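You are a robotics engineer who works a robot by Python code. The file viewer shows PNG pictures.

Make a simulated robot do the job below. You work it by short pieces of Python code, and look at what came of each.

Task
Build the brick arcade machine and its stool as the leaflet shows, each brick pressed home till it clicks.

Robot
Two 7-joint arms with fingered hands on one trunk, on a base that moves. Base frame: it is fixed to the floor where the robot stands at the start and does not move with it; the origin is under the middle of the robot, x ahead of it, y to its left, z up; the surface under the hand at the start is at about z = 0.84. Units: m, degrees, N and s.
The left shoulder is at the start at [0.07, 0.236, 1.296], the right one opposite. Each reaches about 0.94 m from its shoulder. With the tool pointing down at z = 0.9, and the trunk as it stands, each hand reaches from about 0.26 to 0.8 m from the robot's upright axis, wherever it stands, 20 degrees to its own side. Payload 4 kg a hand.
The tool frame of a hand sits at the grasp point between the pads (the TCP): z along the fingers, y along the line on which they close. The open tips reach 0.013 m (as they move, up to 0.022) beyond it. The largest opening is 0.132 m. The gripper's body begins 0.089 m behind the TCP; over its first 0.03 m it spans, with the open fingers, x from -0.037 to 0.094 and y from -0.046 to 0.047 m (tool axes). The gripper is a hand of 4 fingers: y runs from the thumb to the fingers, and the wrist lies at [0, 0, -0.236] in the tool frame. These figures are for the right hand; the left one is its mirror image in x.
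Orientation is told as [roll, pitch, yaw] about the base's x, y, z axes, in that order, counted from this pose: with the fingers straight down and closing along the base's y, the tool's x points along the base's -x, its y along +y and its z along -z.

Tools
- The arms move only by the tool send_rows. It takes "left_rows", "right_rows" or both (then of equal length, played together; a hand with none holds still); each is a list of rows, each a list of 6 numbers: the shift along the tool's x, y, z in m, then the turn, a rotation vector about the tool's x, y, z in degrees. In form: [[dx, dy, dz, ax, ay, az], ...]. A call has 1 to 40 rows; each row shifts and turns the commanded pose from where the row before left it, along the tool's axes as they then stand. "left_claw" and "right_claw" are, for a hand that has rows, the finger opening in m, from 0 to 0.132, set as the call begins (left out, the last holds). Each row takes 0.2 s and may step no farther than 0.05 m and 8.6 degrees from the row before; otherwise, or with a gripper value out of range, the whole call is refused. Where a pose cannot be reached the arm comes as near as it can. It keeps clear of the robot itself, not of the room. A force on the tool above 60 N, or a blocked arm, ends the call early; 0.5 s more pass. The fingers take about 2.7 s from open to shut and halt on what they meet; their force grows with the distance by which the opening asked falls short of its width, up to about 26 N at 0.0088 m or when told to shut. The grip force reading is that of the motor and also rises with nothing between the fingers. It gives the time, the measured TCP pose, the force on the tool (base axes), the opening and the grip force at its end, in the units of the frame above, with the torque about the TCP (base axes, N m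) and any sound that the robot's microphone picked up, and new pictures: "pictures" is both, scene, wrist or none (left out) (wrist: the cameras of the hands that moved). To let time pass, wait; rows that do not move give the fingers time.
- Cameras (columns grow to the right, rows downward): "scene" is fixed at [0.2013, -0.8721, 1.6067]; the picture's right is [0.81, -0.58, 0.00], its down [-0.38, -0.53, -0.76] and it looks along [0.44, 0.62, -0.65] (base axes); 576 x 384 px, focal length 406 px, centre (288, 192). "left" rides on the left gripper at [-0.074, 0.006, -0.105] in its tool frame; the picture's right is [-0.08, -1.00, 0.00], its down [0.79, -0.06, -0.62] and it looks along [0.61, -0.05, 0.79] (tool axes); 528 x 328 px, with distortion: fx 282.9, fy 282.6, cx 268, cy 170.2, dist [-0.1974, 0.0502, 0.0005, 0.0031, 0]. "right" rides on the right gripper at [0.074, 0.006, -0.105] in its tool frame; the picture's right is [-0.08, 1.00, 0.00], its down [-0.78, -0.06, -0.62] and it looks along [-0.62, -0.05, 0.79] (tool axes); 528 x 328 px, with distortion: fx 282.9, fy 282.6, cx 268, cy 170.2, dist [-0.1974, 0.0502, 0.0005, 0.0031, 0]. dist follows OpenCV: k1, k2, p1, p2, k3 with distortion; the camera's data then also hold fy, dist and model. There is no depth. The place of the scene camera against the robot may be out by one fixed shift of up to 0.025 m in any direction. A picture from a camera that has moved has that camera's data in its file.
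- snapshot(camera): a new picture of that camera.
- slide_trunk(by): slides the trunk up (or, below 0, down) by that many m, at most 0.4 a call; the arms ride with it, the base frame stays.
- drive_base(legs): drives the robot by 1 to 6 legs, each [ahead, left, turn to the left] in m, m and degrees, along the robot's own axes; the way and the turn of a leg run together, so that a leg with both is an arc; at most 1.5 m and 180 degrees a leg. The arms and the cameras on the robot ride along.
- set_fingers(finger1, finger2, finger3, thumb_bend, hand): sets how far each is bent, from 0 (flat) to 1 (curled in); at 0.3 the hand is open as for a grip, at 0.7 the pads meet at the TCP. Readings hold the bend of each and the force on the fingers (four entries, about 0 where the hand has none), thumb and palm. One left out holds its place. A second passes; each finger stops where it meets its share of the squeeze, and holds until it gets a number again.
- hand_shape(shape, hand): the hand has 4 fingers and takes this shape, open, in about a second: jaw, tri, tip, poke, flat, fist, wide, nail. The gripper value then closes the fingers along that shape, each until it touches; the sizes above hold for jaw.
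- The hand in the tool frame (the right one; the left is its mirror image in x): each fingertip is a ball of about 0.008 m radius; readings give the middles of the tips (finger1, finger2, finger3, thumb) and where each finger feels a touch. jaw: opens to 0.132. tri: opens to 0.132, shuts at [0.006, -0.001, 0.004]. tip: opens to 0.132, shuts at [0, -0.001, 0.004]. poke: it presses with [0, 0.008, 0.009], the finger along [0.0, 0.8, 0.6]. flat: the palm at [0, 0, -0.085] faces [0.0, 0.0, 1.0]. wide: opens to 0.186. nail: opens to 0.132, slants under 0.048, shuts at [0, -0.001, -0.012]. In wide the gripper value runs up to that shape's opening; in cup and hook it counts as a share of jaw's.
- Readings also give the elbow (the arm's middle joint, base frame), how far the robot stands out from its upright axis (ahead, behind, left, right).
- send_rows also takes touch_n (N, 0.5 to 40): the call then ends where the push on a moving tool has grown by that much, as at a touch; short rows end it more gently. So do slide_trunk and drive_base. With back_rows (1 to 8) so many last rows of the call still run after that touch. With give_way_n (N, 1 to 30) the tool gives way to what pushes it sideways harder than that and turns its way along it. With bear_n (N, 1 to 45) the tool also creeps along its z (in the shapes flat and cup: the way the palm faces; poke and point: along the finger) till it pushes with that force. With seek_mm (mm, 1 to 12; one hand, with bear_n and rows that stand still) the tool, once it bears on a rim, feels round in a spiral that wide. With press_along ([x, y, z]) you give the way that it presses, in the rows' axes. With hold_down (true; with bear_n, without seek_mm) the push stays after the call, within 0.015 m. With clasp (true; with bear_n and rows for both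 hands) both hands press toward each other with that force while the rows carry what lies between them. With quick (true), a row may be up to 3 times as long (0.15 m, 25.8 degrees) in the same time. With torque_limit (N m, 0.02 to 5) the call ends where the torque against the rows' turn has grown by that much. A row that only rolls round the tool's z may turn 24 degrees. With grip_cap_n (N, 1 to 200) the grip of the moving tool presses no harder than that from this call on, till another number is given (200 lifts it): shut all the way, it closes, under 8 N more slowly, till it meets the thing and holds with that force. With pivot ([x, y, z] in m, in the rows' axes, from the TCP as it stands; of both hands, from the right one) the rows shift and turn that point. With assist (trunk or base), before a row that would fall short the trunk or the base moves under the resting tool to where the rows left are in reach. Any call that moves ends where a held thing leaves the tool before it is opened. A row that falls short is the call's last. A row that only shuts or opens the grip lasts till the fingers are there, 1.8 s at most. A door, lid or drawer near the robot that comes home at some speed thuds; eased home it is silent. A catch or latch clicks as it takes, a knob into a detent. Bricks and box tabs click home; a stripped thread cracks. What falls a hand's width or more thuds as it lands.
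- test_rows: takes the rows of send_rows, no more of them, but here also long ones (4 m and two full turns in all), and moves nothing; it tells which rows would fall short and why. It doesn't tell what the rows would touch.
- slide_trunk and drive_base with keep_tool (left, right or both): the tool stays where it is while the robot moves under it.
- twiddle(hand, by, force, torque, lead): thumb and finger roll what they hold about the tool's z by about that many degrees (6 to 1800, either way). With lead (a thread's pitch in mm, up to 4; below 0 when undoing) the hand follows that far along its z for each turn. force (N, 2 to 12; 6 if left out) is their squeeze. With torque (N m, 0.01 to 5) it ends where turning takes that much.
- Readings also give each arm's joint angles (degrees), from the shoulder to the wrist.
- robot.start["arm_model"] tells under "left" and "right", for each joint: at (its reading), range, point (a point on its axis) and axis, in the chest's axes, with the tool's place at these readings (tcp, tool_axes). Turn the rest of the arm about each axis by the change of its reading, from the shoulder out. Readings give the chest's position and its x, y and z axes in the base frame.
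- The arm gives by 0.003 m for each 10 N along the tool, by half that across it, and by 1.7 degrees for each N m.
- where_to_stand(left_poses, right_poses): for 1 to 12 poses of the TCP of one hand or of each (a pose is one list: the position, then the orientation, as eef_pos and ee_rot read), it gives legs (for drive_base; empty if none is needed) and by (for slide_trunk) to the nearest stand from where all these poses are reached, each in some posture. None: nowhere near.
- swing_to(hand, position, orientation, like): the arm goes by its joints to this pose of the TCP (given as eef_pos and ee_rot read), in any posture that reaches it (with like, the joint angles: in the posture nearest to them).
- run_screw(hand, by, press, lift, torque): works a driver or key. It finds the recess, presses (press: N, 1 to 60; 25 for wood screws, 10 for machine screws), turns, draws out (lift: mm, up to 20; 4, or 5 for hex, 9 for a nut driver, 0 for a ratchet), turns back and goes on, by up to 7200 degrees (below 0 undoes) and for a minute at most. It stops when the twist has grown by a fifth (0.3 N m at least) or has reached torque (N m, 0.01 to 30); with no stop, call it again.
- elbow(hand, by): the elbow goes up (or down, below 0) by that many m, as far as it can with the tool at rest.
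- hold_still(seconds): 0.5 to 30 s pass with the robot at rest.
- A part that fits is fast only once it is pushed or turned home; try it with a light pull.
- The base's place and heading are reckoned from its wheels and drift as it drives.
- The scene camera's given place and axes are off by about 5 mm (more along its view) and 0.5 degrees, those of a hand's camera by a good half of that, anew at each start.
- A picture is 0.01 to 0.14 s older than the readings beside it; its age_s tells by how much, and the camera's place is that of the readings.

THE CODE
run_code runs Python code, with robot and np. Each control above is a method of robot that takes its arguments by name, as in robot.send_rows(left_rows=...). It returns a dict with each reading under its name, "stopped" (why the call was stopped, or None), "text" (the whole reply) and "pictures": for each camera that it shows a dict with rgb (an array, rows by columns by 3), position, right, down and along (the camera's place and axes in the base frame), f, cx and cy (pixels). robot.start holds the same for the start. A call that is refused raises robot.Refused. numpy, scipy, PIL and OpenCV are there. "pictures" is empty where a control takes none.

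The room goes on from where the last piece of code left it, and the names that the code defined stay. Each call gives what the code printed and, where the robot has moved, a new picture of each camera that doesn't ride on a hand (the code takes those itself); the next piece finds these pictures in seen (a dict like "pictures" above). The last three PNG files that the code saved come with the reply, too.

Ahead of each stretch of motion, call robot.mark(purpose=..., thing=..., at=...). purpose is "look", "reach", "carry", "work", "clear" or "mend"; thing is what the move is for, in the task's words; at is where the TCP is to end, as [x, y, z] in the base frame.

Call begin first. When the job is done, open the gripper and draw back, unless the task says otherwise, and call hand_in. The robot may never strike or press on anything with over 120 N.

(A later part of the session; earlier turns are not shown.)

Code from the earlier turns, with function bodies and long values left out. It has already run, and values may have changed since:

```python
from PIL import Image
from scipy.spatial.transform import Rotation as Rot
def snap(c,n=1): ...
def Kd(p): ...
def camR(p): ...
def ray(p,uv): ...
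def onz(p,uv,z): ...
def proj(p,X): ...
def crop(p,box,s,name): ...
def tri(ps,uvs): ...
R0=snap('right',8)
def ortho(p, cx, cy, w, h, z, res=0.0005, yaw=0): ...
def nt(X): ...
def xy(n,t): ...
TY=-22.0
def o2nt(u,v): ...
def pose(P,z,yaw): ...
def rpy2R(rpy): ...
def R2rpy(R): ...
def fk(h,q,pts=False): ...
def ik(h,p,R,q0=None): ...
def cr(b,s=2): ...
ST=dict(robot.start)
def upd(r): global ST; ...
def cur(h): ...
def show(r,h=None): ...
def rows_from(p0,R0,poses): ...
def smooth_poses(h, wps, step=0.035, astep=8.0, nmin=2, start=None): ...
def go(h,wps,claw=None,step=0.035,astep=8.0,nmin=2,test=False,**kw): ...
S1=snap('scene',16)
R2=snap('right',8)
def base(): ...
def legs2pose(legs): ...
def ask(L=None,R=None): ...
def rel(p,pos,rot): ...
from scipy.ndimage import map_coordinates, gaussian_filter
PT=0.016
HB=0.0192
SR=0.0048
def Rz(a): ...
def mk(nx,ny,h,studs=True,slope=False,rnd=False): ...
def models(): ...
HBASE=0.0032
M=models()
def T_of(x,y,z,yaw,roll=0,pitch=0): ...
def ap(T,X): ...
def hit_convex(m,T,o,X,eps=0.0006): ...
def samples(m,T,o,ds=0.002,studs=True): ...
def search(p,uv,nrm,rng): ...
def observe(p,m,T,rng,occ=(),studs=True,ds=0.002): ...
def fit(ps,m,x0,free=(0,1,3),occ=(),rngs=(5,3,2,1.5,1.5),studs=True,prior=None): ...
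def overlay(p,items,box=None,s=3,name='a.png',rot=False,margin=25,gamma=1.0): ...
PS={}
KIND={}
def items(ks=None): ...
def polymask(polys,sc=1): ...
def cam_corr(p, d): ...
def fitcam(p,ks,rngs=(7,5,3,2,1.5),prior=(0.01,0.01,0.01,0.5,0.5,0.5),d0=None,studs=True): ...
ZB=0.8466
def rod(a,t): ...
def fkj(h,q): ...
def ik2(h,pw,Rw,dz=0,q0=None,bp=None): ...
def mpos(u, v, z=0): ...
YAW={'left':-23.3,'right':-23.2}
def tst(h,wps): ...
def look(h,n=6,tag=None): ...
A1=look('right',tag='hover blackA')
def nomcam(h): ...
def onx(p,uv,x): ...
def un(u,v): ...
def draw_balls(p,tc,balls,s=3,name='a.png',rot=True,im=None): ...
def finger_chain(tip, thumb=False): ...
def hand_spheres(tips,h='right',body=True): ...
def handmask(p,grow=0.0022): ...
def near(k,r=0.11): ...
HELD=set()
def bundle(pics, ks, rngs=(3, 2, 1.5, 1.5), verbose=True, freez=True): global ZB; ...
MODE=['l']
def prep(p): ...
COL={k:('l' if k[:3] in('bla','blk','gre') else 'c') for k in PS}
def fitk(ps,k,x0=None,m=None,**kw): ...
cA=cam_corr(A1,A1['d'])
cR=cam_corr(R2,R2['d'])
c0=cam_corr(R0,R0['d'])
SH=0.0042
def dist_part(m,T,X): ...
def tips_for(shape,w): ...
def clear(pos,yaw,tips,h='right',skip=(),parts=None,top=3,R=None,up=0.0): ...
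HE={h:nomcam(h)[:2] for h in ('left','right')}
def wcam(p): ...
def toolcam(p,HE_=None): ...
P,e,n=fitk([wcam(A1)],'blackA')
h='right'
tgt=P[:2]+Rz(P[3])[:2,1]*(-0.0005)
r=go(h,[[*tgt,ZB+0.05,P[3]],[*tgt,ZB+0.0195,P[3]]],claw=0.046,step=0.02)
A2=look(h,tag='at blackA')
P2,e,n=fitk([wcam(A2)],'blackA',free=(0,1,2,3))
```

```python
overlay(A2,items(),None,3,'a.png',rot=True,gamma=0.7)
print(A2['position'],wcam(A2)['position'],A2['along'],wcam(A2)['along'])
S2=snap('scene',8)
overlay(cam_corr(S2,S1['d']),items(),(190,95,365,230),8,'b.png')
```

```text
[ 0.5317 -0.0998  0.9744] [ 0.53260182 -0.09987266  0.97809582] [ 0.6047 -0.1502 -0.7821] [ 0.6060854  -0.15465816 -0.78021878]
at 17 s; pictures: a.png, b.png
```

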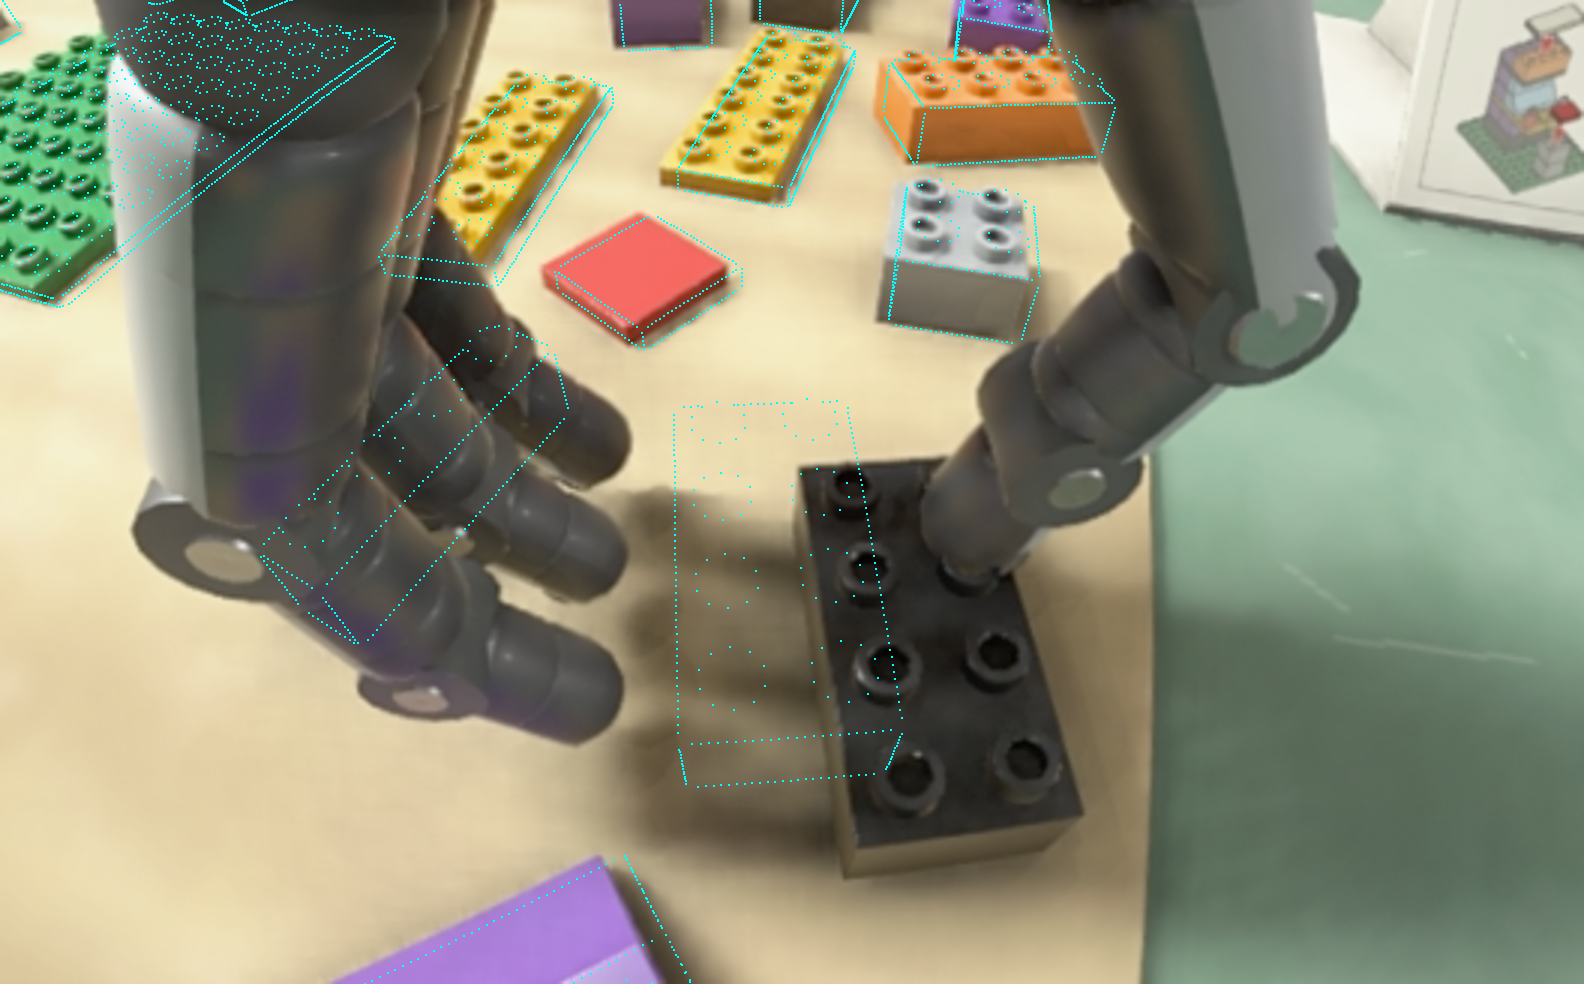

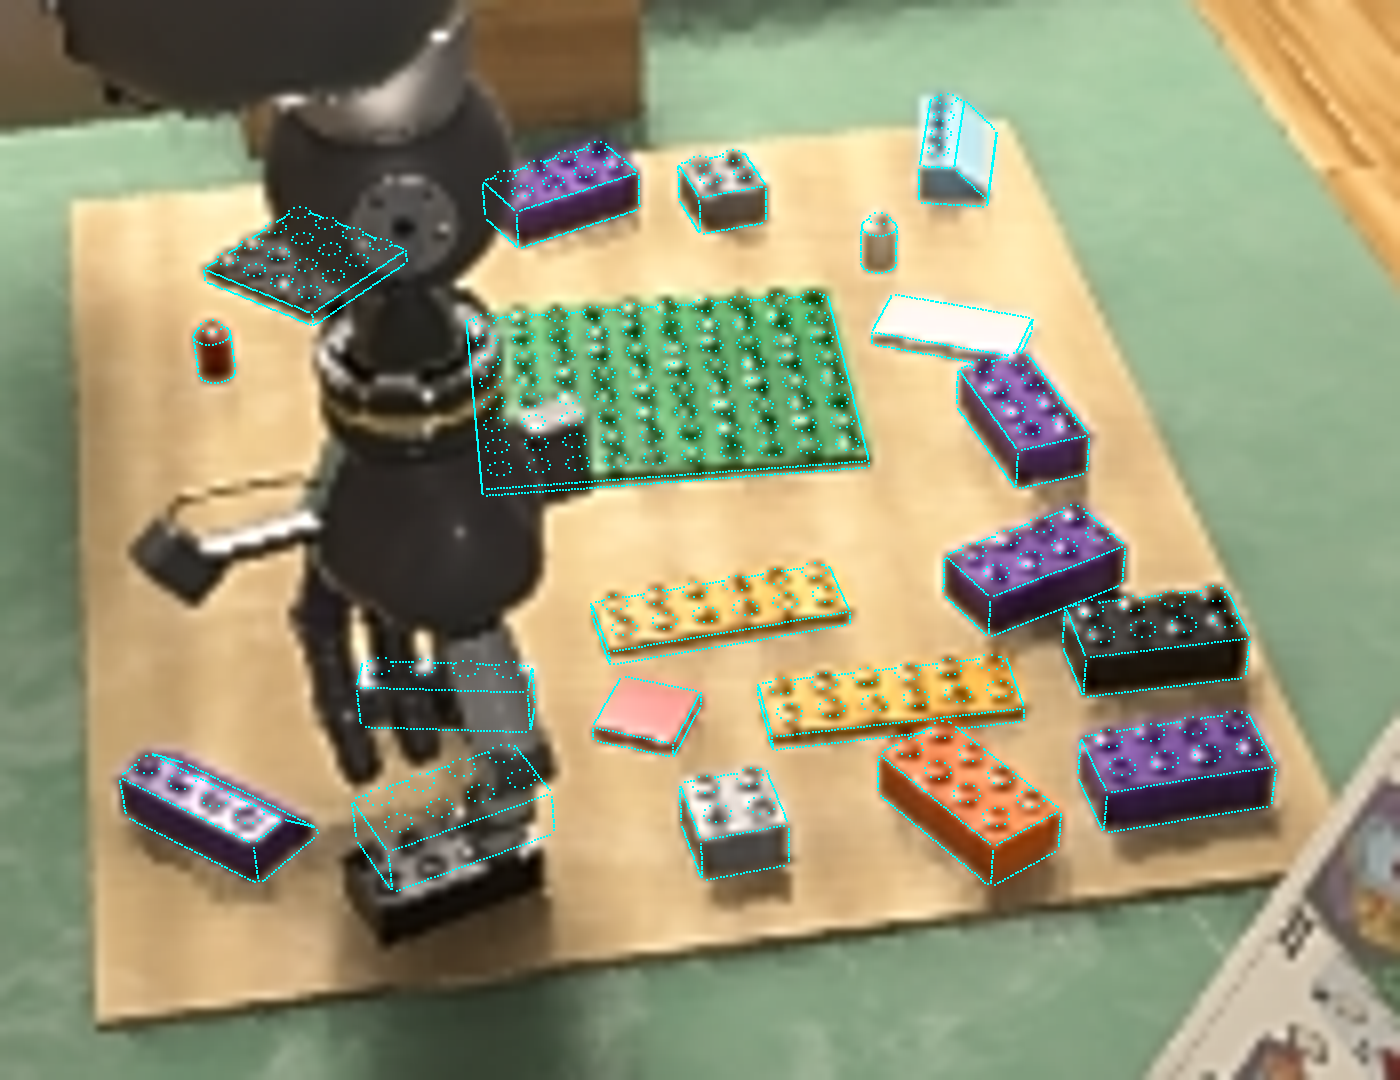

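```python
MODE[0]='l'
ks=[k for k in PS if k not in('blackA',)]
d,e=fitcam(A2,['grey1','orange','redt','yel2','psl','pur2','blackB'],rngs=(7,5,3,2,1.5),prior=(.005,.005,.005,.5,.5,.5),studs=False); print(d,e)
c2=cam_corr(A2,d)
def un(u,v,s=3): return [528-u/s-.5,328-v/s-.5]
C=onz(c2,[un(797,467),un(843,848),un(1085,812)],ZB+HB); print(C)
cen=(C[0]+C[2])/2; yw=np.degrees(np.arctan2(*(C[0]-C[1])[1::-1]))
P,e,n=fitk([c2],'blackA',x0=[cen[0],cen[1],ZB,yw]); print(P,e,n,P-PS['blackA'])
old=PS['blackA'].copy(); PS['blackA']=P
def go(h,wps,claw=None,step=0.035,astep=8.0,nmin=2,test=False,start=None,**kw):
    p0,R0,poses,Q=smooth_poses(h,wps,step,astep,nmin,start)
    rows=rows_from(p0,R0,poses)
    if test: 
        r=robot.test_rows(**{h+'_rows':rows[:40]}); print(len(rows),'rows;',r['text']); return r
    for i in range(0,len(rows),40):
        a={h+'_rows':rows[i:i+40]}
        if claw is not None and i==0: a[h+'_claw']=claw
        r=upd(robot.send_rows(**a,**kw))
        if r['stopped']: break
    CMD[h]=poses[-1] if not r['stopped'] else None
    e=ST[h+'_ee_rot'][2]; yy=Q[-1,3]; YAW[h]=e+360*np.round((yy-e)/360)
    return r
CMD={}
st=(np.r_[tgt,ZB+0.0195],rpy2R([0,0,-7.02]))
robot.mark(purpose='mend',thing='first black 2x4 brick',at=[P[0],P[1],ZB+0.055])
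r=go(h,[[*tgt,ZB+0.045,-7.02],[P[0],P[1],ZB+0.058,P[3]]],start=st,step=0.015,claw=0.052); show(r,h)
A3=look(h,tag='hover blackA 2'); A3['mask']=handmask(A3)
P,e,n=fitk([wcam(A3)],'blackA',free=(0,1,2,3)); print(P,e,n)
overlay(wcam(A3),items(),None,3,'a.png',rot=True,gamma=0.7)
```

```text
[-0.00350925 -0.00070865  0.0009975  -0.1490903   0.07962489 -0.23548747] 0.2626638233130132
[[ 0.61957956 -0.12827565  0.86011255]
 [ 0.55592925 -0.12095112  0.86011255]
 [ 0.55307565 -0.15486809  0.86011255]]
[ 0.58582588 -0.14155098  0.84091255 -4.98277653  0.          0.        ] 0.1458351938969729 186 [-0.01890085 -0.02365001  0.          1.84969854  0.          0.        ]
t 18.5 stopped None
right eef_pos=[0.5839, -0.1426, 0.899] ee_rot=[-0.1, 0.0, -4.8] ft_force=[-0.2, -0.9, -0.3] torque=[-0.02, 0.0, 0.01] gripper_width=0.0519 grip_force=0.1 finger forces=[0.0, 0.0, 0.0, 0.0, 0.1, 0.1] joint angles=[118.1, 39.5, -125.1, 130.2, -64.1, 6.0, 67.0]
  > right joints allow a turn about the tool's z of: [100.0, -240.0]
  > stops so far: 1
[ 0.58376461 -0.14129479  0.84408708 -5.347313    0.          0.        ] 0.10622219191401577 93
at 19 s; pictures: scene, a.png
```

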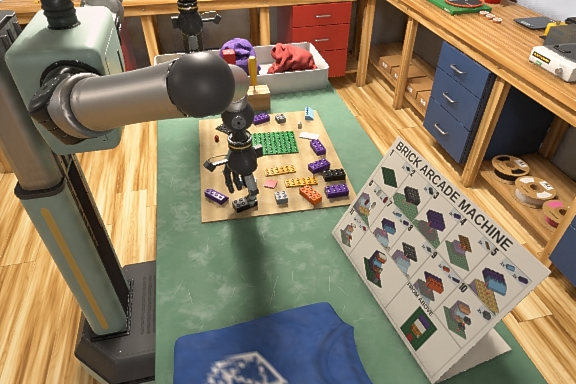

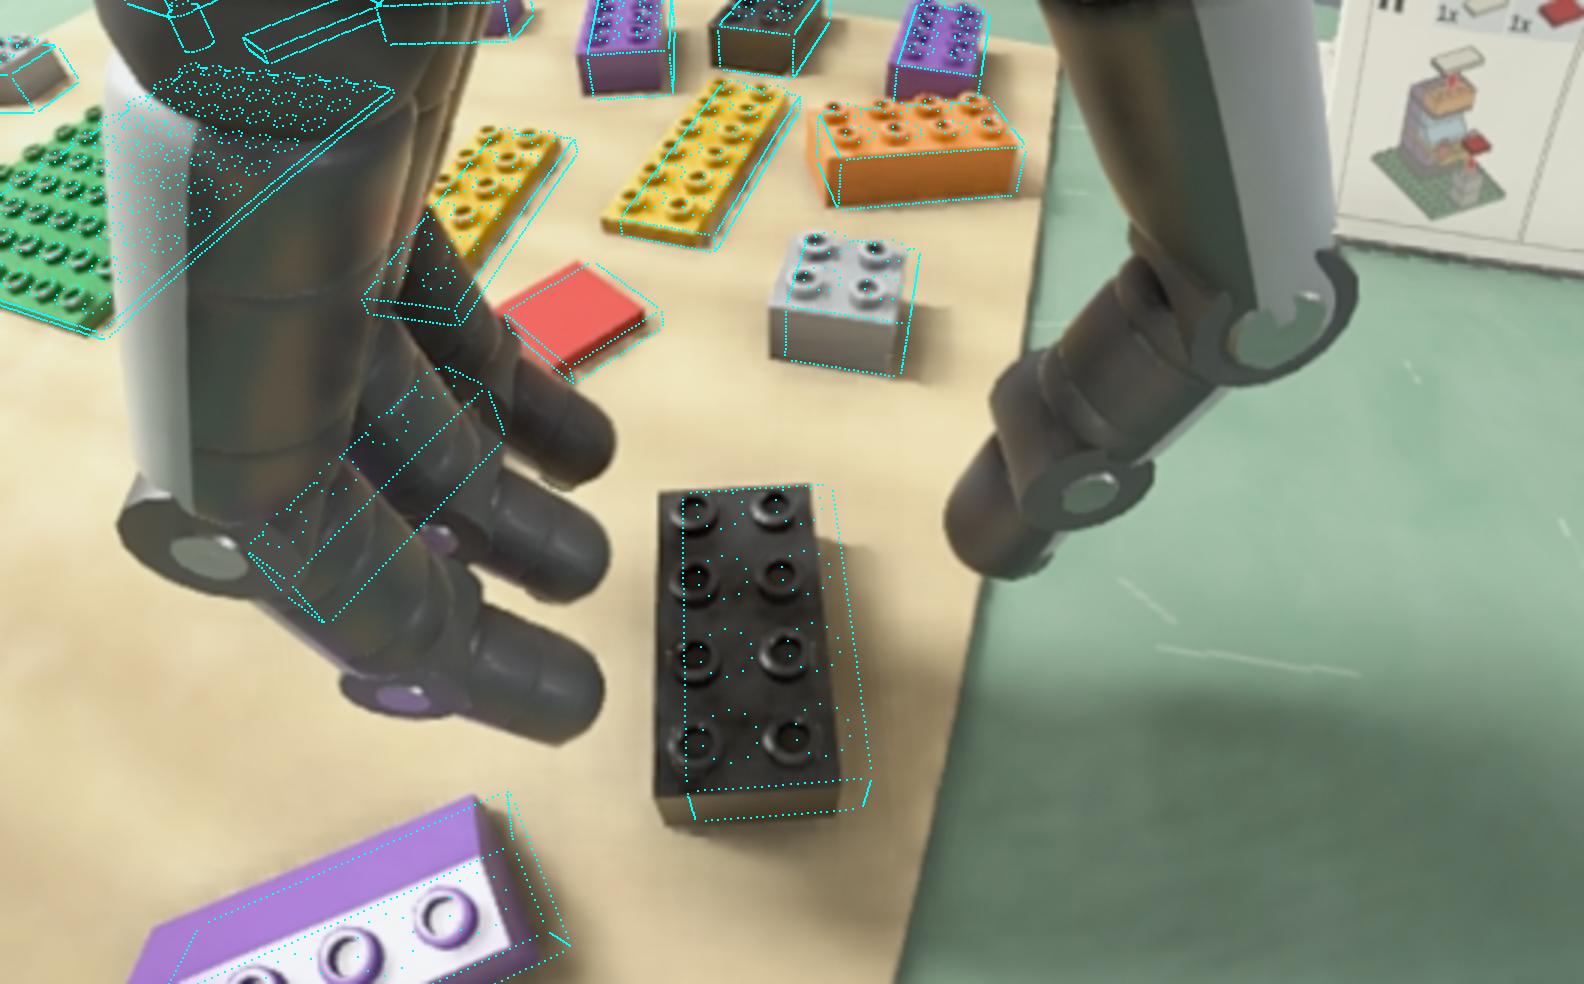

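```python
def edge_score(p,X,Dn):
    g=prep(p); uv=proj(p,X); t=proj(p,X+Dn*1e-4)-uv; t/=np.linalg.norm(t,axis=1,keepdims=True)+1e-12; nr=np.c_[-t[:,1],t[:,0]]
    a,b=uv+nr*1.0,uv-nr*1.0; G=0
    for c in range(3): G=G+(map_coordinates(g[c],[a[:,1],a[:,0]],order=1,mode='nearest')-map_coordinates(g[c],[b[:,1],b[:,0]],order=1,mode='nearest'))**2
    G=np.sqrt(np.minimum(np.sqrt(G),70)); h_,w_=g[0].shape; ui=np.clip(np.round(uv).astype(int),0,[w_-1,h_-1])
    ok=(uv[:,0]>2)&(uv[:,0]<w_-3)&(uv[:,1]>2)&(uv[:,1]<h_-3)
    if p.get('mask') is not None: ok&=~p['mask'][ui[:,1],ui[:,0]]
    return G,ok
def coarse(p,m,x0,R=0.008,st=0.001,yaws=(0,),occ=(),studs=False,zs=(0,)):
    x0=np.array(list(x0)+[0]*(6-len(x0)),float); T=T_of(*x0); o=np.array(p['position']); P,D,K=samples(m,T,o,0.003,studs); X=ap(T,P); keep=~hit_convex(m,T,o,X)
    for mm,TT in occ: keep&=~hit_convex(mm,TT,o,X,0.0002)
    P,D=P[keep],D[keep]; g=np.arange(-R,R+1e-9,st); S=np.array([[a,b,z] for a in g for b in g for z in zs]); best=(-1,None)
    if len(P)<5: return x0
    for dy in yaws:
        x=x0.copy(); x[3]+=dy; T=T_of(*x); X=ap(T,P); Dn=D@T[:3,:3].T
        G,ok=edge_score(p,(X[None]+S[:,None]).reshape(-1,3),np.tile(Dn,(len(S),1))); G=G.reshape(len(S),-1); ok=ok.reshape(len(S),-1)
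        sc=((G*ok).sum(1)+3*10)/(ok.sum(1)+10); i=np.argmax(sc)
        if sc[i]>best[0]: x[:3]+=S[i]; best=(sc[i],x)
    return best[1]
def locate(c,k,free=(0,1,3),R=0.008,yaws=(-3,0,3),x0=None,occ=None,**kw):
    MODE[0]=COL[k]; occ=near(k) if occ is None else occ
    x=coarse(c,M[KIND[k]],PS[k] if x0 is None else x0,R,yaws=yaws,occ=occ)
    return fit([c],M[KIND[k]],x,free=free,occ=occ,rngs=(3,2,1.5,1.5),**kw)
c3=wcam(A3)
for k in ['blackA','grey1','orange','redt','psl','yel2']:
    x,e,n=locate(c3,k); print(k,np.round((x-PS[k])[:2]*1000,1),round((x-PS[k])[3],1),round(e,2),n)
P,e,n=locate(c3,'blackA',free=(0,1,2,3)); print(P,e,n)
print('in tool',rpy2R(A3['rot']).T@(P[:3]-A3['tcp']))
print(A3['position']-c3['position'])
overlay(c3,[(M['b24'],T_of(*P))],'auto',3,'a.png',rot=True,gamma=0.7)
```

```text
blackA [-0.6  5.2] -0.6 0.3 178
grey1 [0.3 4. ] -0.6 0.2 125
orange [1.2 3.6] -0.2 0.2 203
redt [1.  4.8] 0.1 0.2 54
psl [0.3 6.1] -2.1 0.37 104
yel2 [2.2 5.1] -0.9 0.33 289
[ 0.58459452 -0.13633974  0.84348814 -5.58987838  0.          0.        ] 0.13091874186192884 175
in tool [-0.00016824  0.0063933   0.05550079]
[0.00207277 0.00064391 0.00061414]
at 19 s; pictures: a.png
```

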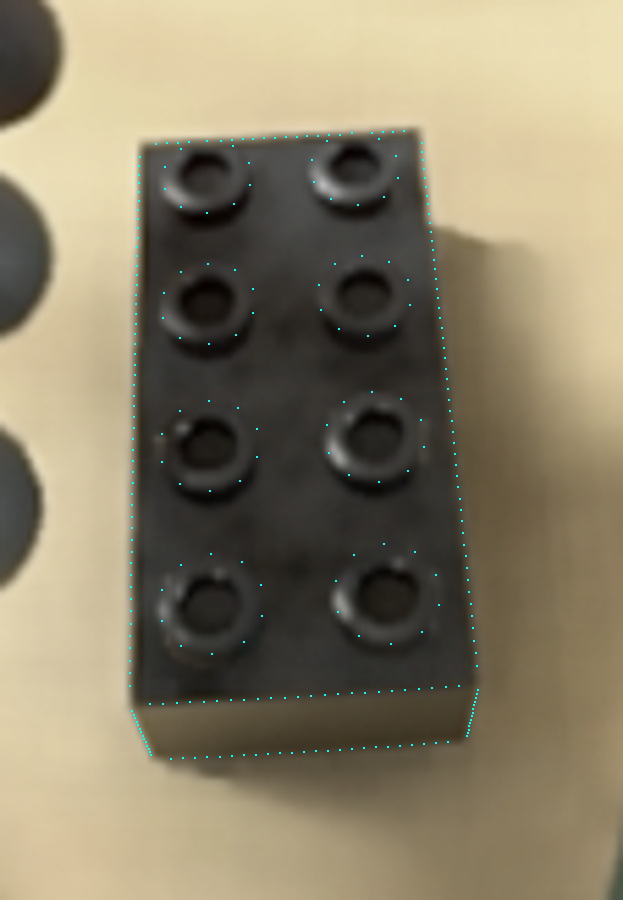

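```python
ZB=0.8428
for k in PS: PS[k][2]=ZB; PS[k][1]+=0.004
robot.mark(purpose='reach',thing='first black 2x4 brick',at=[P[0],P[1],ZB+0.0185])
r=go(h,[[P[0],P[1],ZB+0.04,P[3]],[P[0],P[1],ZB+0.0185,P[3]]],step=0.012,touch_n=4); show(r,h)
A4=look(h,tag='at blackA 2'); A4['mask']=handmask(A4); c4=wcam(A4)
P4,e,n=locate(c4,'blackA',free=(0,1,2,3),x0=P); print(P4,e,n)
print('in tool',rpy2R(A4['rot']).T@(P4[:3]-A4['tcp']))
overlay(c4,[(M['b24'],T_of(*P4))],None,2,'a.png',rot=True,gamma=0.7)
```

```text
t 20.6 stopped None
right eef_pos=[0.5873, -0.1372, 0.8605] ee_rot=[-0.1, 0.2, -5.8] ft_force=[-0.5, 0.6, -0.4] torque=[0.01, -0.01, -0.03] gripper_width=0.0519 grip_force=0.0 finger forces=[0.1, 0.0, 0.0, 0.0, 0.0, 0.0] joint angles=[112.4, 37.2, -126.2, 128.1, -62.0, 0.9, 68.0]
  > right joints allow a turn about the tool's z of: [100.0, -240.0]
  > stops so far: 1
[ 0.58611283 -0.13820609  0.84322604 -5.60793775  0.          0.        ] 0.10736677625858121 176
in tool [ 0.00101912 -0.00109076  0.01727955]
at 21 s; pictures: scene, a.png
```

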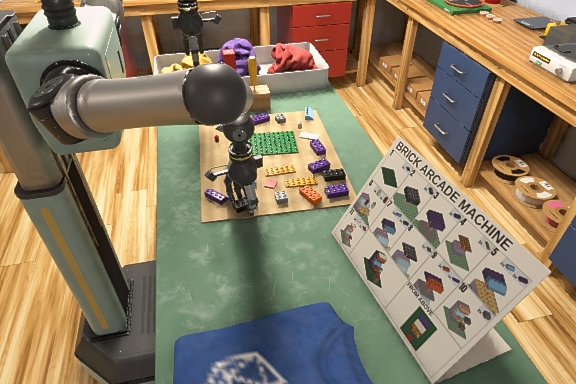

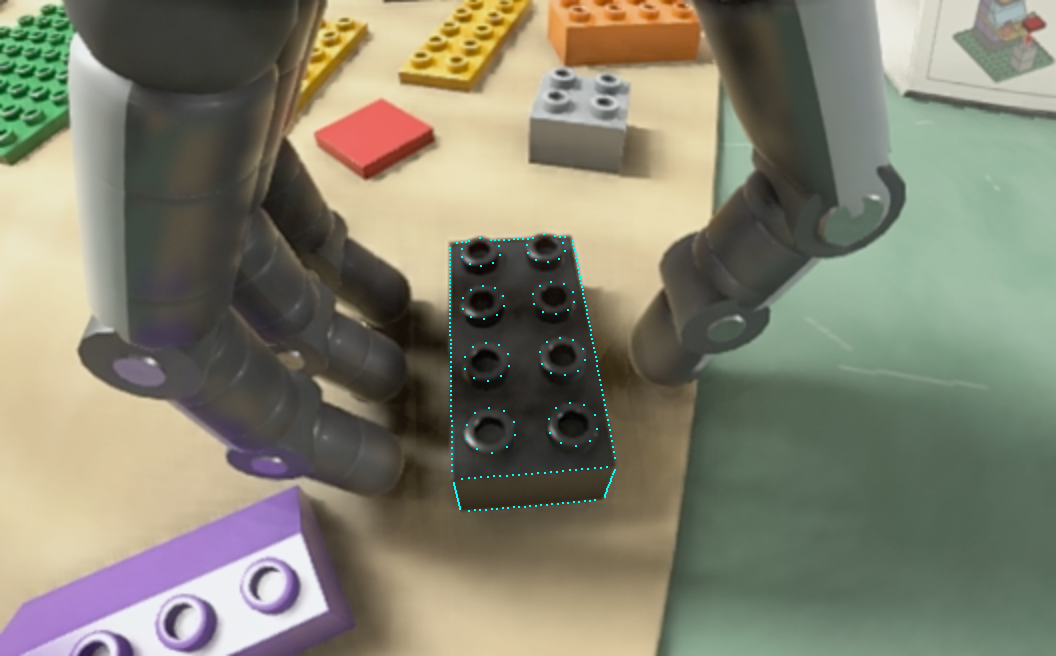

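```python
def still(h,n=1,**kw):
    claw=kw.pop('claw',None); a={h+'_rows':[[0,0,0,0,0,0]]*n}
    if claw is not None: a[h+'_claw']=claw
    return upd(robot.send_rows(**a,**kw))
r=still(h,1,claw=0.0); show(r,h); print(r['right_fingertips'])
A5=look(h,tag='gripped blackA'); A5['mask']=handmask(A5)
def tool2w(p): T=np.eye(4); T[:3,:3]=rpy2R(p['rot']); T[:3,3]=p['tcp']; return T
def x_of(T):
    y,pi,ro=Rot.from_matrix(T[:3,:3]).as_euler('ZYX',degrees=True); return np.r_[T[:3,3],y,ro,pi]
c5=wcam(A5); P5,e,n=locate(c5,'blackA',free=range(6),x0=P4,R=0.004); print(P5,e,n)
GR=np.linalg.inv(tool2w(A5))@T_of(*P5); print(np.round(GR,4))
overlay(c5,[(M['b24'],T_of(*P5))],None,2,'a.png',rot=True,gamma=0.7)
```

```text
t 22.1 stopped None
right eef_pos=[0.5854, -0.1352, 0.863] ee_rot=[0.0, 0.1, -5.7] ft_force=[-1.3, 3.6, 13.3] torque=[0.25, 0.0, -0.01] gripper_width=0.0197 grip_force=0.0 finger forces=[0.1, 0.0, 0.0, 0.1, 0.0, 0.1] joint angles=[112.6, 37.2, -126.0, 128.2, -62.1, 1.1, 68.0]
  > right joints allow a turn about the tool's z of: [100.0, -240.0]
  > stops so far: 1
[[0.0234, 0.0176, 0.0063], [0.0005, 0.0178, 0.0061], [-0.0233, 0.0174, 0.0061], [0.0002, -0.0232, 0.0052]]
[ 0.58393621 -0.13688829  0.84337523 -5.52043922  0.06961765  0.13726593] 0.07263503575479155 123
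[[-1.00e+00  3.10e-03 -7.00e-04  1.30e-03]
 [ 3.10e-03  1.00e+00 -1.20e-03 -1.80e-03]
 [ 7.00e-04 -1.20e-03 -1.00e+00  1.96e-02]
 [ 0.00e+00  0.00e+00  0.00e+00  1.00e+00]]
at 22 s; pictures: scene, a.png
```

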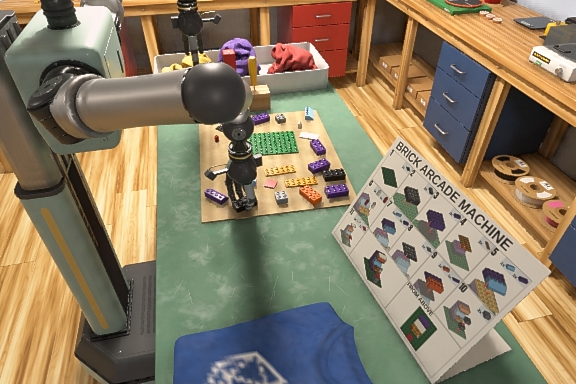

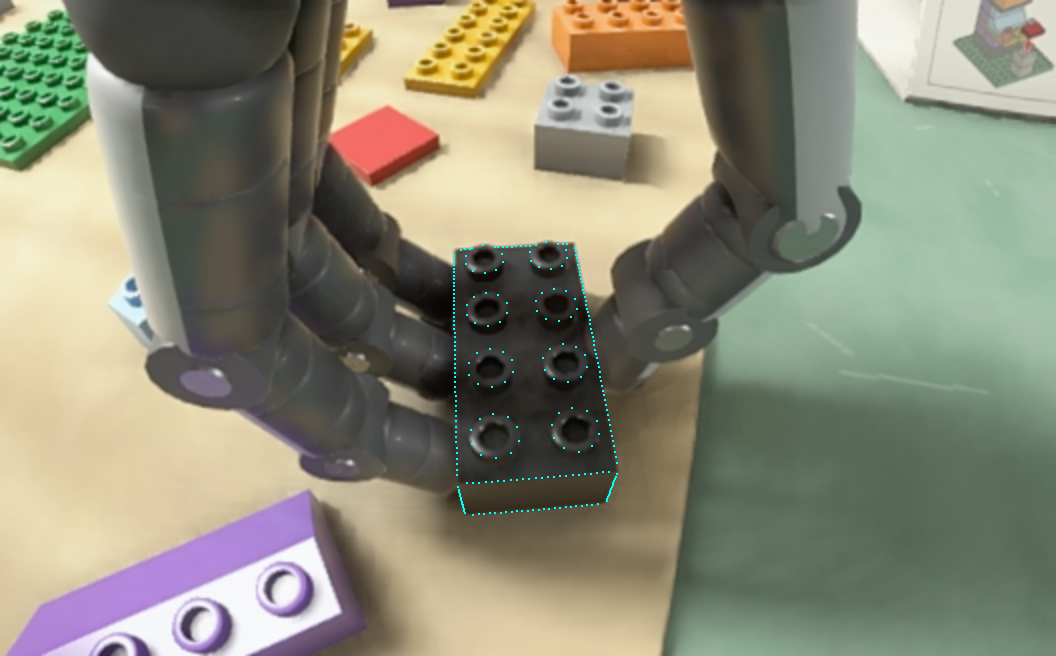

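```python
print(r['text'])
r=upd(robot.hold_still(seconds=0.5)); print(r['text'])
A6=look(h,tag='gripped blackA'); 
Image.fromarray((255*(A6['rgb']/255.)**0.55).astype(np.uint8)).crop((150,50,400,230)).rotate(180).resize((1250,900),Image.BICUBIC).save('a.png')
```

```text
time: 22.1
left_eef_pos: [0.7036, 0.3288, 1.082]
left_ee_rot: [-0.1, 0.1, -23.3]
left_ft_force: [-0.6, 0.3, 0.0]
left_mean force: [-0.05, -0.12, -0.12]
left_torque: [-0.02, 0.03, -0.01]
left_gripper_width: 0.1318
left_grip_force: 0.0
left_shape: jaw
left_bend: [0.3, 0.3, 0.3, 0.3]
left_finger forces: [0.0, 0.1, 0.0, 0.0, 0.1, 0.0]
left_fingertips: [[-0.0228, 0.0742, 0.0049], [-0.0003, 0.0746, 0.0047], [0.0229, 0.0739, 0.0047], [-0.0004, -0.075, 0.0035]]
left_joint angles: [158.3, 61.8, -125.5, 142.4, -84.6, 38.7, -107.3]
left_elbow: [0.6416, 0.6158, 1.382]
right_eef_pos: [0.5854, -0.1352, 0.863]
right_ee_rot: [0.0, 0.1, -5.7]
right_ft_force: [-1.3, 3.6, 13.3]
right_mean force: [-0.23, 0.24, 1.86]
right_torque: [0.25, 0.0, -0.01]
right_gripper_width: 0.0197
right_grip_force: 0.0
right_shape: jaw
right_bend: [0.64, 0.64, 0.64, 0.63]
right_finger forces: [0.1, 0.0, 0.0, 0.1, 0.0, 0.1]
right_fingertips: [[0.0234, 0.0176, 0.0063], [0.0005, 0.0178, 0.0061], [-0.0233, 0.0174, 0.0061], [0.0002, -0.0232, 0.0052]]
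right_joint angles: [112.6, 37.2, -126.0, 128.2, -62.1, 1.1, 68.0]
right_elbow: [0.4382, -0.3379, 1.3113]
right joints allow a turn about the tool's z of: [100.0, -240.0]
trunk travel left (down, up): [-0.695, 0.245]
robot x, y, heading: [0.2874, 0.1876, -23.4]
stands out: [0.448, 0.288, 0.606, 0.504]
chest position: [0.2908, 0.1911, 1.2144]
chest axes: [[0.9183, -0.3958, -0.0019], [0.3958, 0.9183, -0.0011], [0.0022, 0.0002, 1.0]]
stops so far: 1
time: 22.6
left_eef_pos: [0.7037, 0.3288, 1.082]
left_ee_rot: [-0.1, 0.1, -23.3]
left_ft_force: [-0.7, 0.5, -0.1]
left_mean force: [0.29, 0.2, -0.18]
left_torque: [-0.02, 0.03, -0.03]
left_gripper_width: 0.1318
left_grip_force: 0.1
left_shape: jaw
left_bend: [0.3, 0.3, 0.3, 0.3]
left_finger forces: [0.1, 0.0, 0.0, 0.0, 0.0, 0.0]
left_fingertips: [[-0.0228, 0.0742, 0.0049], [-0.0003, 0.0746, 0.0047], [0.0229, 0.0739, 0.0047], [-0.0004, -0.075, 0.0035]]
left_joint angles: [158.3, 61.8, -125.5, 142.4, -84.6, 38.8, -107.3]
left_elbow: [0.6416, 0.6158, 1.382]
right_eef_pos: [0.5856, -0.135, 0.8632]
right_ee_rot: [0.2, 0.1, -5.9]
right_ft_force: [0.4, 3.9, 8.8]
right_mean force: [-0.1, 3.56, 7.65]
right_torque: [0.06, -0.08, 0.0]
right_gripper_width: 0.0178
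right_grip_force: 0.0
right_shape: jaw
right_bend: [0.66, 0.66, 0.66, 0.61]
right_finger forces: [0.0, 0.0, 0.0, 0.0, 0.0, 0.0]
right_fingertips: [[0.0225, 0.0125, 0.0059], [0.0001, 0.0133, 0.0069], [-0.0237, 0.013, 0.0056], [0.0001, -0.0275, 0.005]]
right_joint angles: [112.6, 37.3, -126.0, 128.2, -62.0, 1.2, 68.0]
right_elbow: [0.4382, -0.3379, 1.3113]
trunk travel left (down, up): [-0.695, 0.245]
robot x, y, heading: [0.2874, 0.1876, -23.4]
stands out: [0.448, 0.288, 0.606, 0.504]
chest position: [0.2908, 0.1912, 1.2143]
chest axes: [[0.9183, -0.3958, -0.002], [0.3958, 0.9183, -0.0012], [0.0022, 0.0003, 1.0]]
stops so far: 1
at 23 s; pictures: scene, a.png
```

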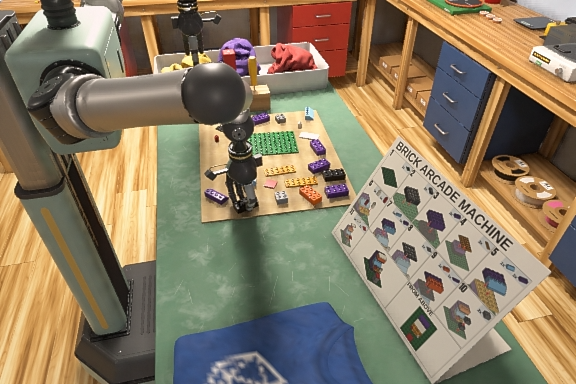

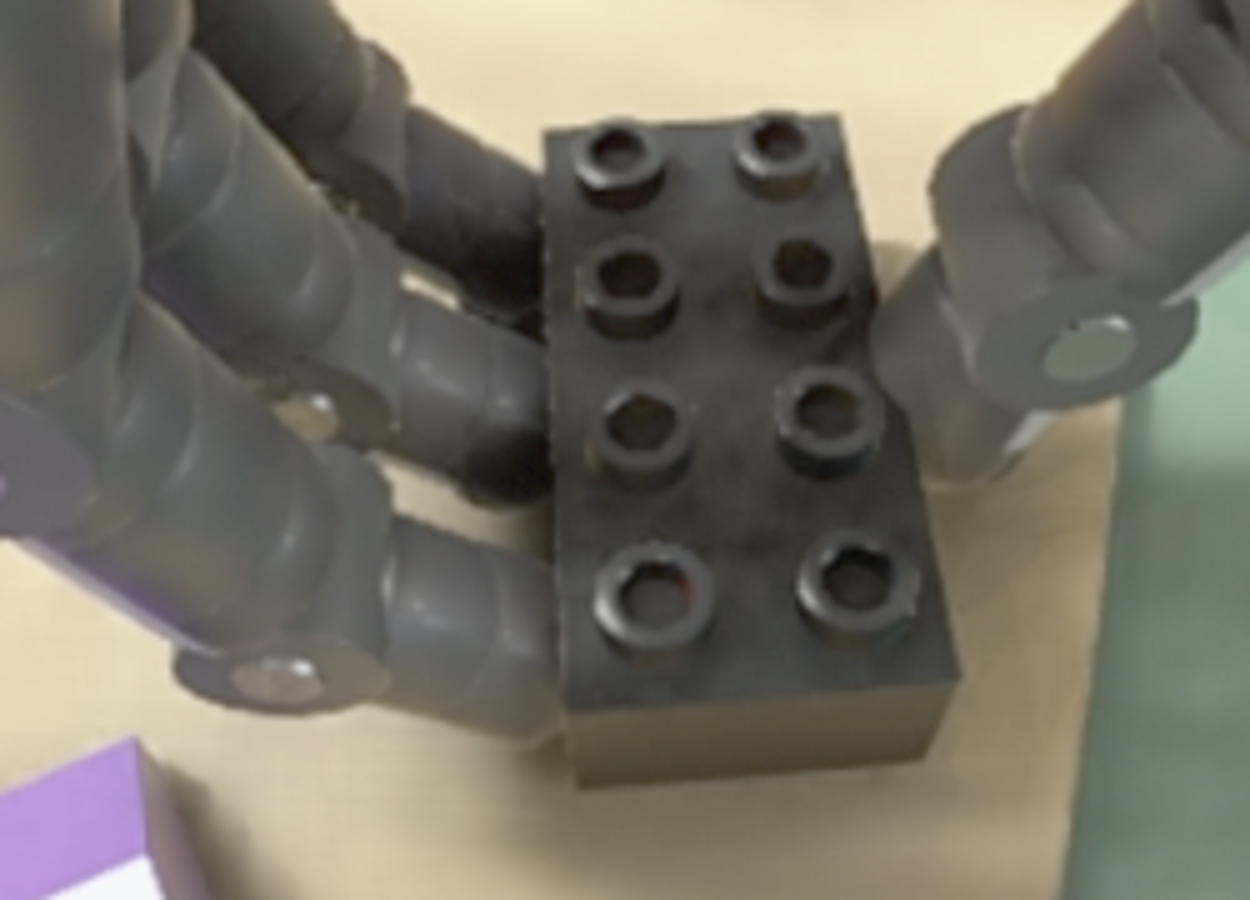

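```python
tg=mpos(3,5)
robot.mark(purpose='carry',thing='first black 2x4 brick',at=[tg[0],tg[1],tg[2]+0.019])
r=upd(robot.send_rows(right_rows=[[0,0,-0.005,0,0,0],[0,0,-0.008,0,0,0],[0,0,-0.008,0,0,0]])); show(r,h); print(r['right_fingertips'],r['right_bend'])
print([l for l in r['text'].split('\n') if 'touch' in l])
A6=look(h,tag='lifted blackA'); A6['mask']=handmask(A6)
c6=wcam(A6); x0=x_of(tool2w(A6)@GR); P6,e,n=locate(c6,'blackA',free=range(6),x0=x0,R=0.008,occ=[]); print(P6,e,n)
print(np.round(np.linalg.inv(tool2w(A6))@T_of(*P6),4))
overlay(c6,[(M['b24'],T_of(*P6))],None,3,'a.png',rot=True,gamma=0.6)
```

```text
t 23.6 stopped None
right eef_pos=[0.5855, -0.1369, 0.8824] ee_rot=[-0.1, 0.3, -5.8] ft_force=[0.1, 0.8, 0.1] torque=[0.02, 0.02, 0.03] gripper_width=0.0188 grip_force=26.4 finger forces=[8.6, 8.6, 8.6, 0.1, 25.7, 0.1] joint angles=[115.6, 37.9, -125.4, 129.5, -63.2, 3.9, 68.8]
  > right joints allow a turn about the tool's z of: [100.0, -240.0]
  > stops so far: 1
[[0.0225, 0.0106, 0.0052], [0.0001, 0.0109, 0.0049], [-0.0222, 0.0107, 0.0044], [-0.0008, -0.026, 0.0047]] [0.68, 0.68, 0.68, 0.6]
['right_touch: [[0.0237, 0.0092, 0.0052], [0.0, 0.0092, 0.0048], [-0.023, 0.009, 0.0049], [0.0002, -0.0237, 0.0037]]']
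[ 0.58389773 -0.14439071  0.86333116 -5.68749431 -2.12149062  0.04067895] 0.0836336100077342 120
[[-1.000e+00  1.800e-03  4.600e-03  7.000e-04]
 [ 2.000e-03  9.994e-01  3.530e-02 -7.600e-03]
 [-4.500e-03  3.530e-02 -9.994e-01  1.910e-02]
 [ 0.000e+00  0.000e+00  0.000e+00  1.000e+00]]
at 24 s; pictures: scene, a.png
```

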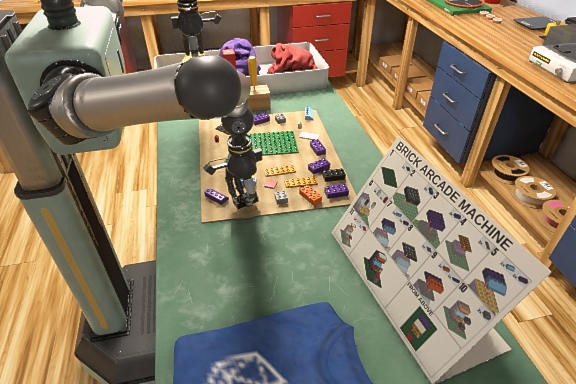

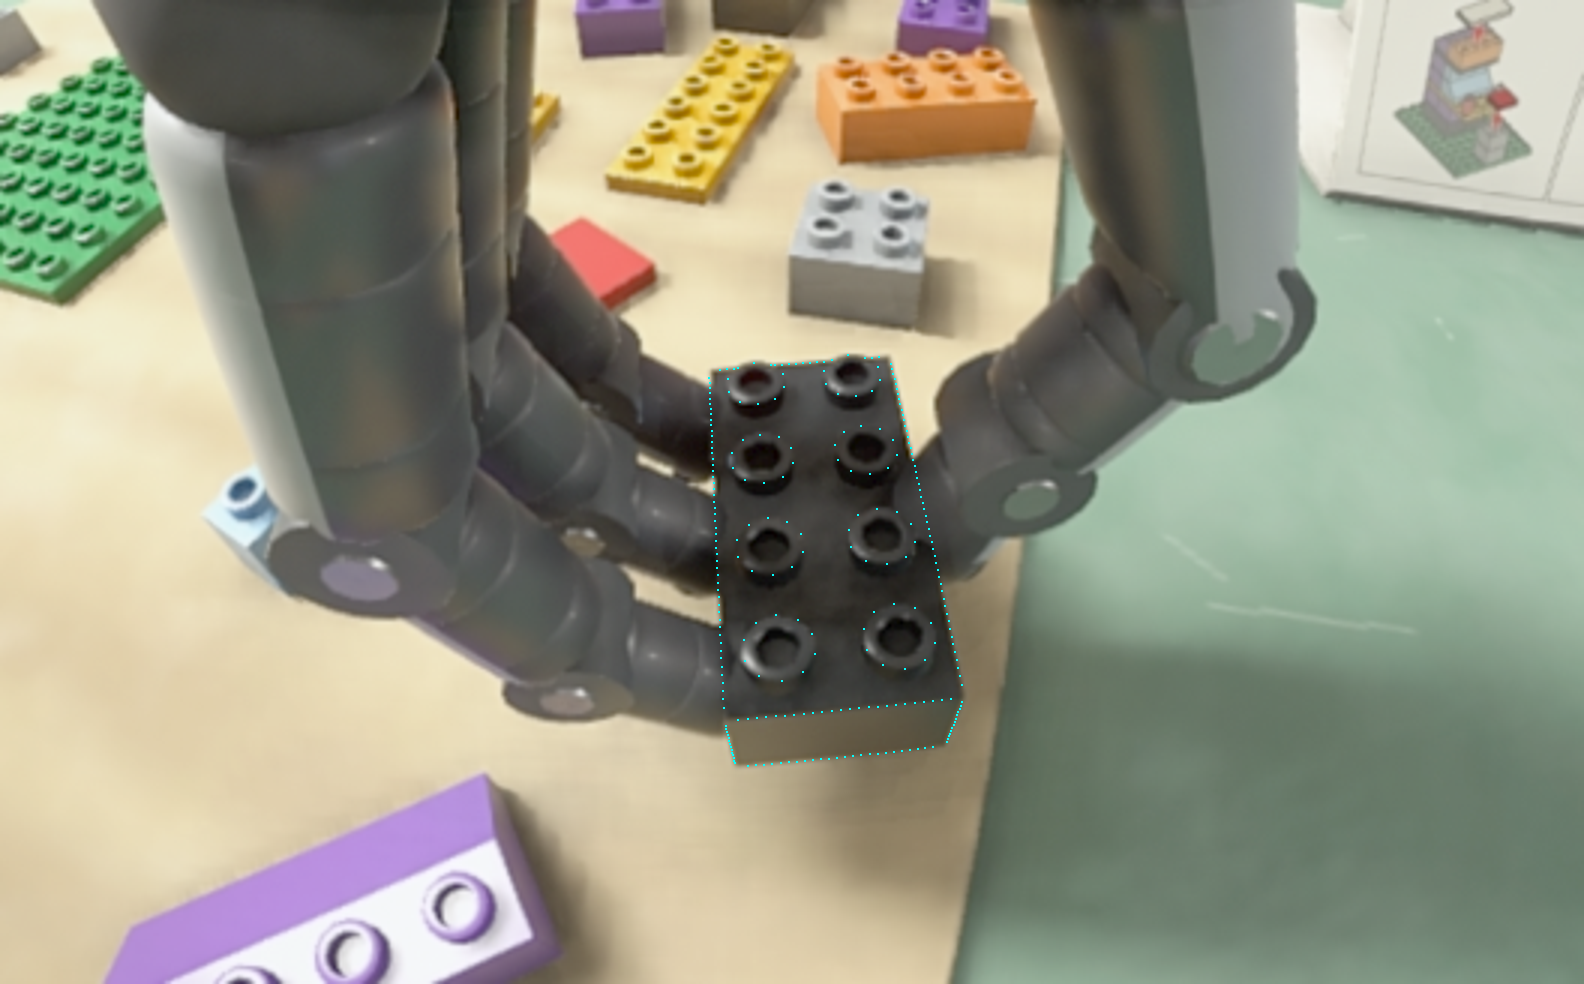

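```python
GR=np.linalg.inv(tool2w(A6))@T_of(*P6)
def Tbase(): return T_of(*PS['base'])
def slot(u,v,z,yaw=0,Tb=None):
    return (Tbase() if Tb is None else Tb)@T_of((5-u)*PT,(4-v)*PT,HBASE+z,yaw)
def wp_for(h,Tpart,GR,up=0.0,yref=None):
    T=Tpart@np.linalg.inv(GR); e=R2rpy(T[:3,:3]); y=e[2]+360*np.round(((YAW[h] if yref is None else yref)-e[2])/360)
    return [T[0,3],T[1,3],T[2,3]+up,y,e[0],e[1]]
w=wp_for(h,slot(3,5,0),GR,0.016); print(w)
p0=cur(h)[0]; w=np.array(w)
def mid(a,b,f,z): m=np.array(a,float)+(np.array(b,float)-np.array(a,float))*f; m[2]=z; return m
a=np.r_[p0,YAW[h],0,0]
r=go(h,[mid(a,w,0.1,0.91),mid(a,w,0.5,0.925),mid(a,w,0.92,0.905),w]); show(r,h); print(r['right_fingertips'])
B1=look(h,tag='above blackA slot'); B1['mask']=handmask(B1); c=wcam(B1)
Pb,e,n=locate(c,'blackA',free=range(6),x0=x_of(tool2w(B1)@GR),R=0.005,occ=[]); print(Pb,e,n)
GR=np.linalg.inv(tool2w(B1))@T_of(*Pb); print(np.round(GR,4))
overlay(c,[(M['b24'],T_of(*Pb)),(M['base'],Tbase())],None,3,'a.png',rot=True,gamma=0.7)
```

```text
[np.float64(0.8493720232799385), np.float64(0.05083026571293542), np.float64(0.8813381736674066), np.float64(-29.17088853366944), np.float64(2.0215888153616333), np.float64(0.2633081665298463)]
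t 26.3 stopped None
right eef_pos=[0.8498, 0.0517, 0.8833] ee_rot=[2.5, 0.0, -29.1] ft_force=[0.5, 0.2, 0.6] torque=[0.05, 0.01, -0.03] gripper_width=0.0188 grip_force=26.6 finger forces=[8.6, 8.7, 8.6, 0.0, 25.8, 0.0] joint angles=[103.1, -10.3, -118.4, 64.3, -64.5, 24.9, 83.3]
  > right joints allow a turn about the tool's z of: [100.0, -280.0]
  > stops so far: 1
[[0.0225, 0.0106, 0.0052], [0.0001, 0.0109, 0.0049], [-0.0222, 0.0107, 0.0044], [-0.0008, -0.026, 0.0047]]
[ 8.45625699e-01  4.61889925e-02  8.64254755e-01 -2.87487212e+01
  7.54905139e-01 -9.63811768e-04] 0.14007447947531998 121
[[-1.000e+00  6.100e-03 -1.000e-04  1.000e-03]
 [ 6.100e-03  9.995e-01  3.050e-02 -7.700e-03]
 [ 3.000e-04  3.050e-02 -9.995e-01  1.870e-02]
 [ 0.000e+00  0.000e+00  0.000e+00  1.000e+00]]
at 26 s; pictures: scene, a.png
```

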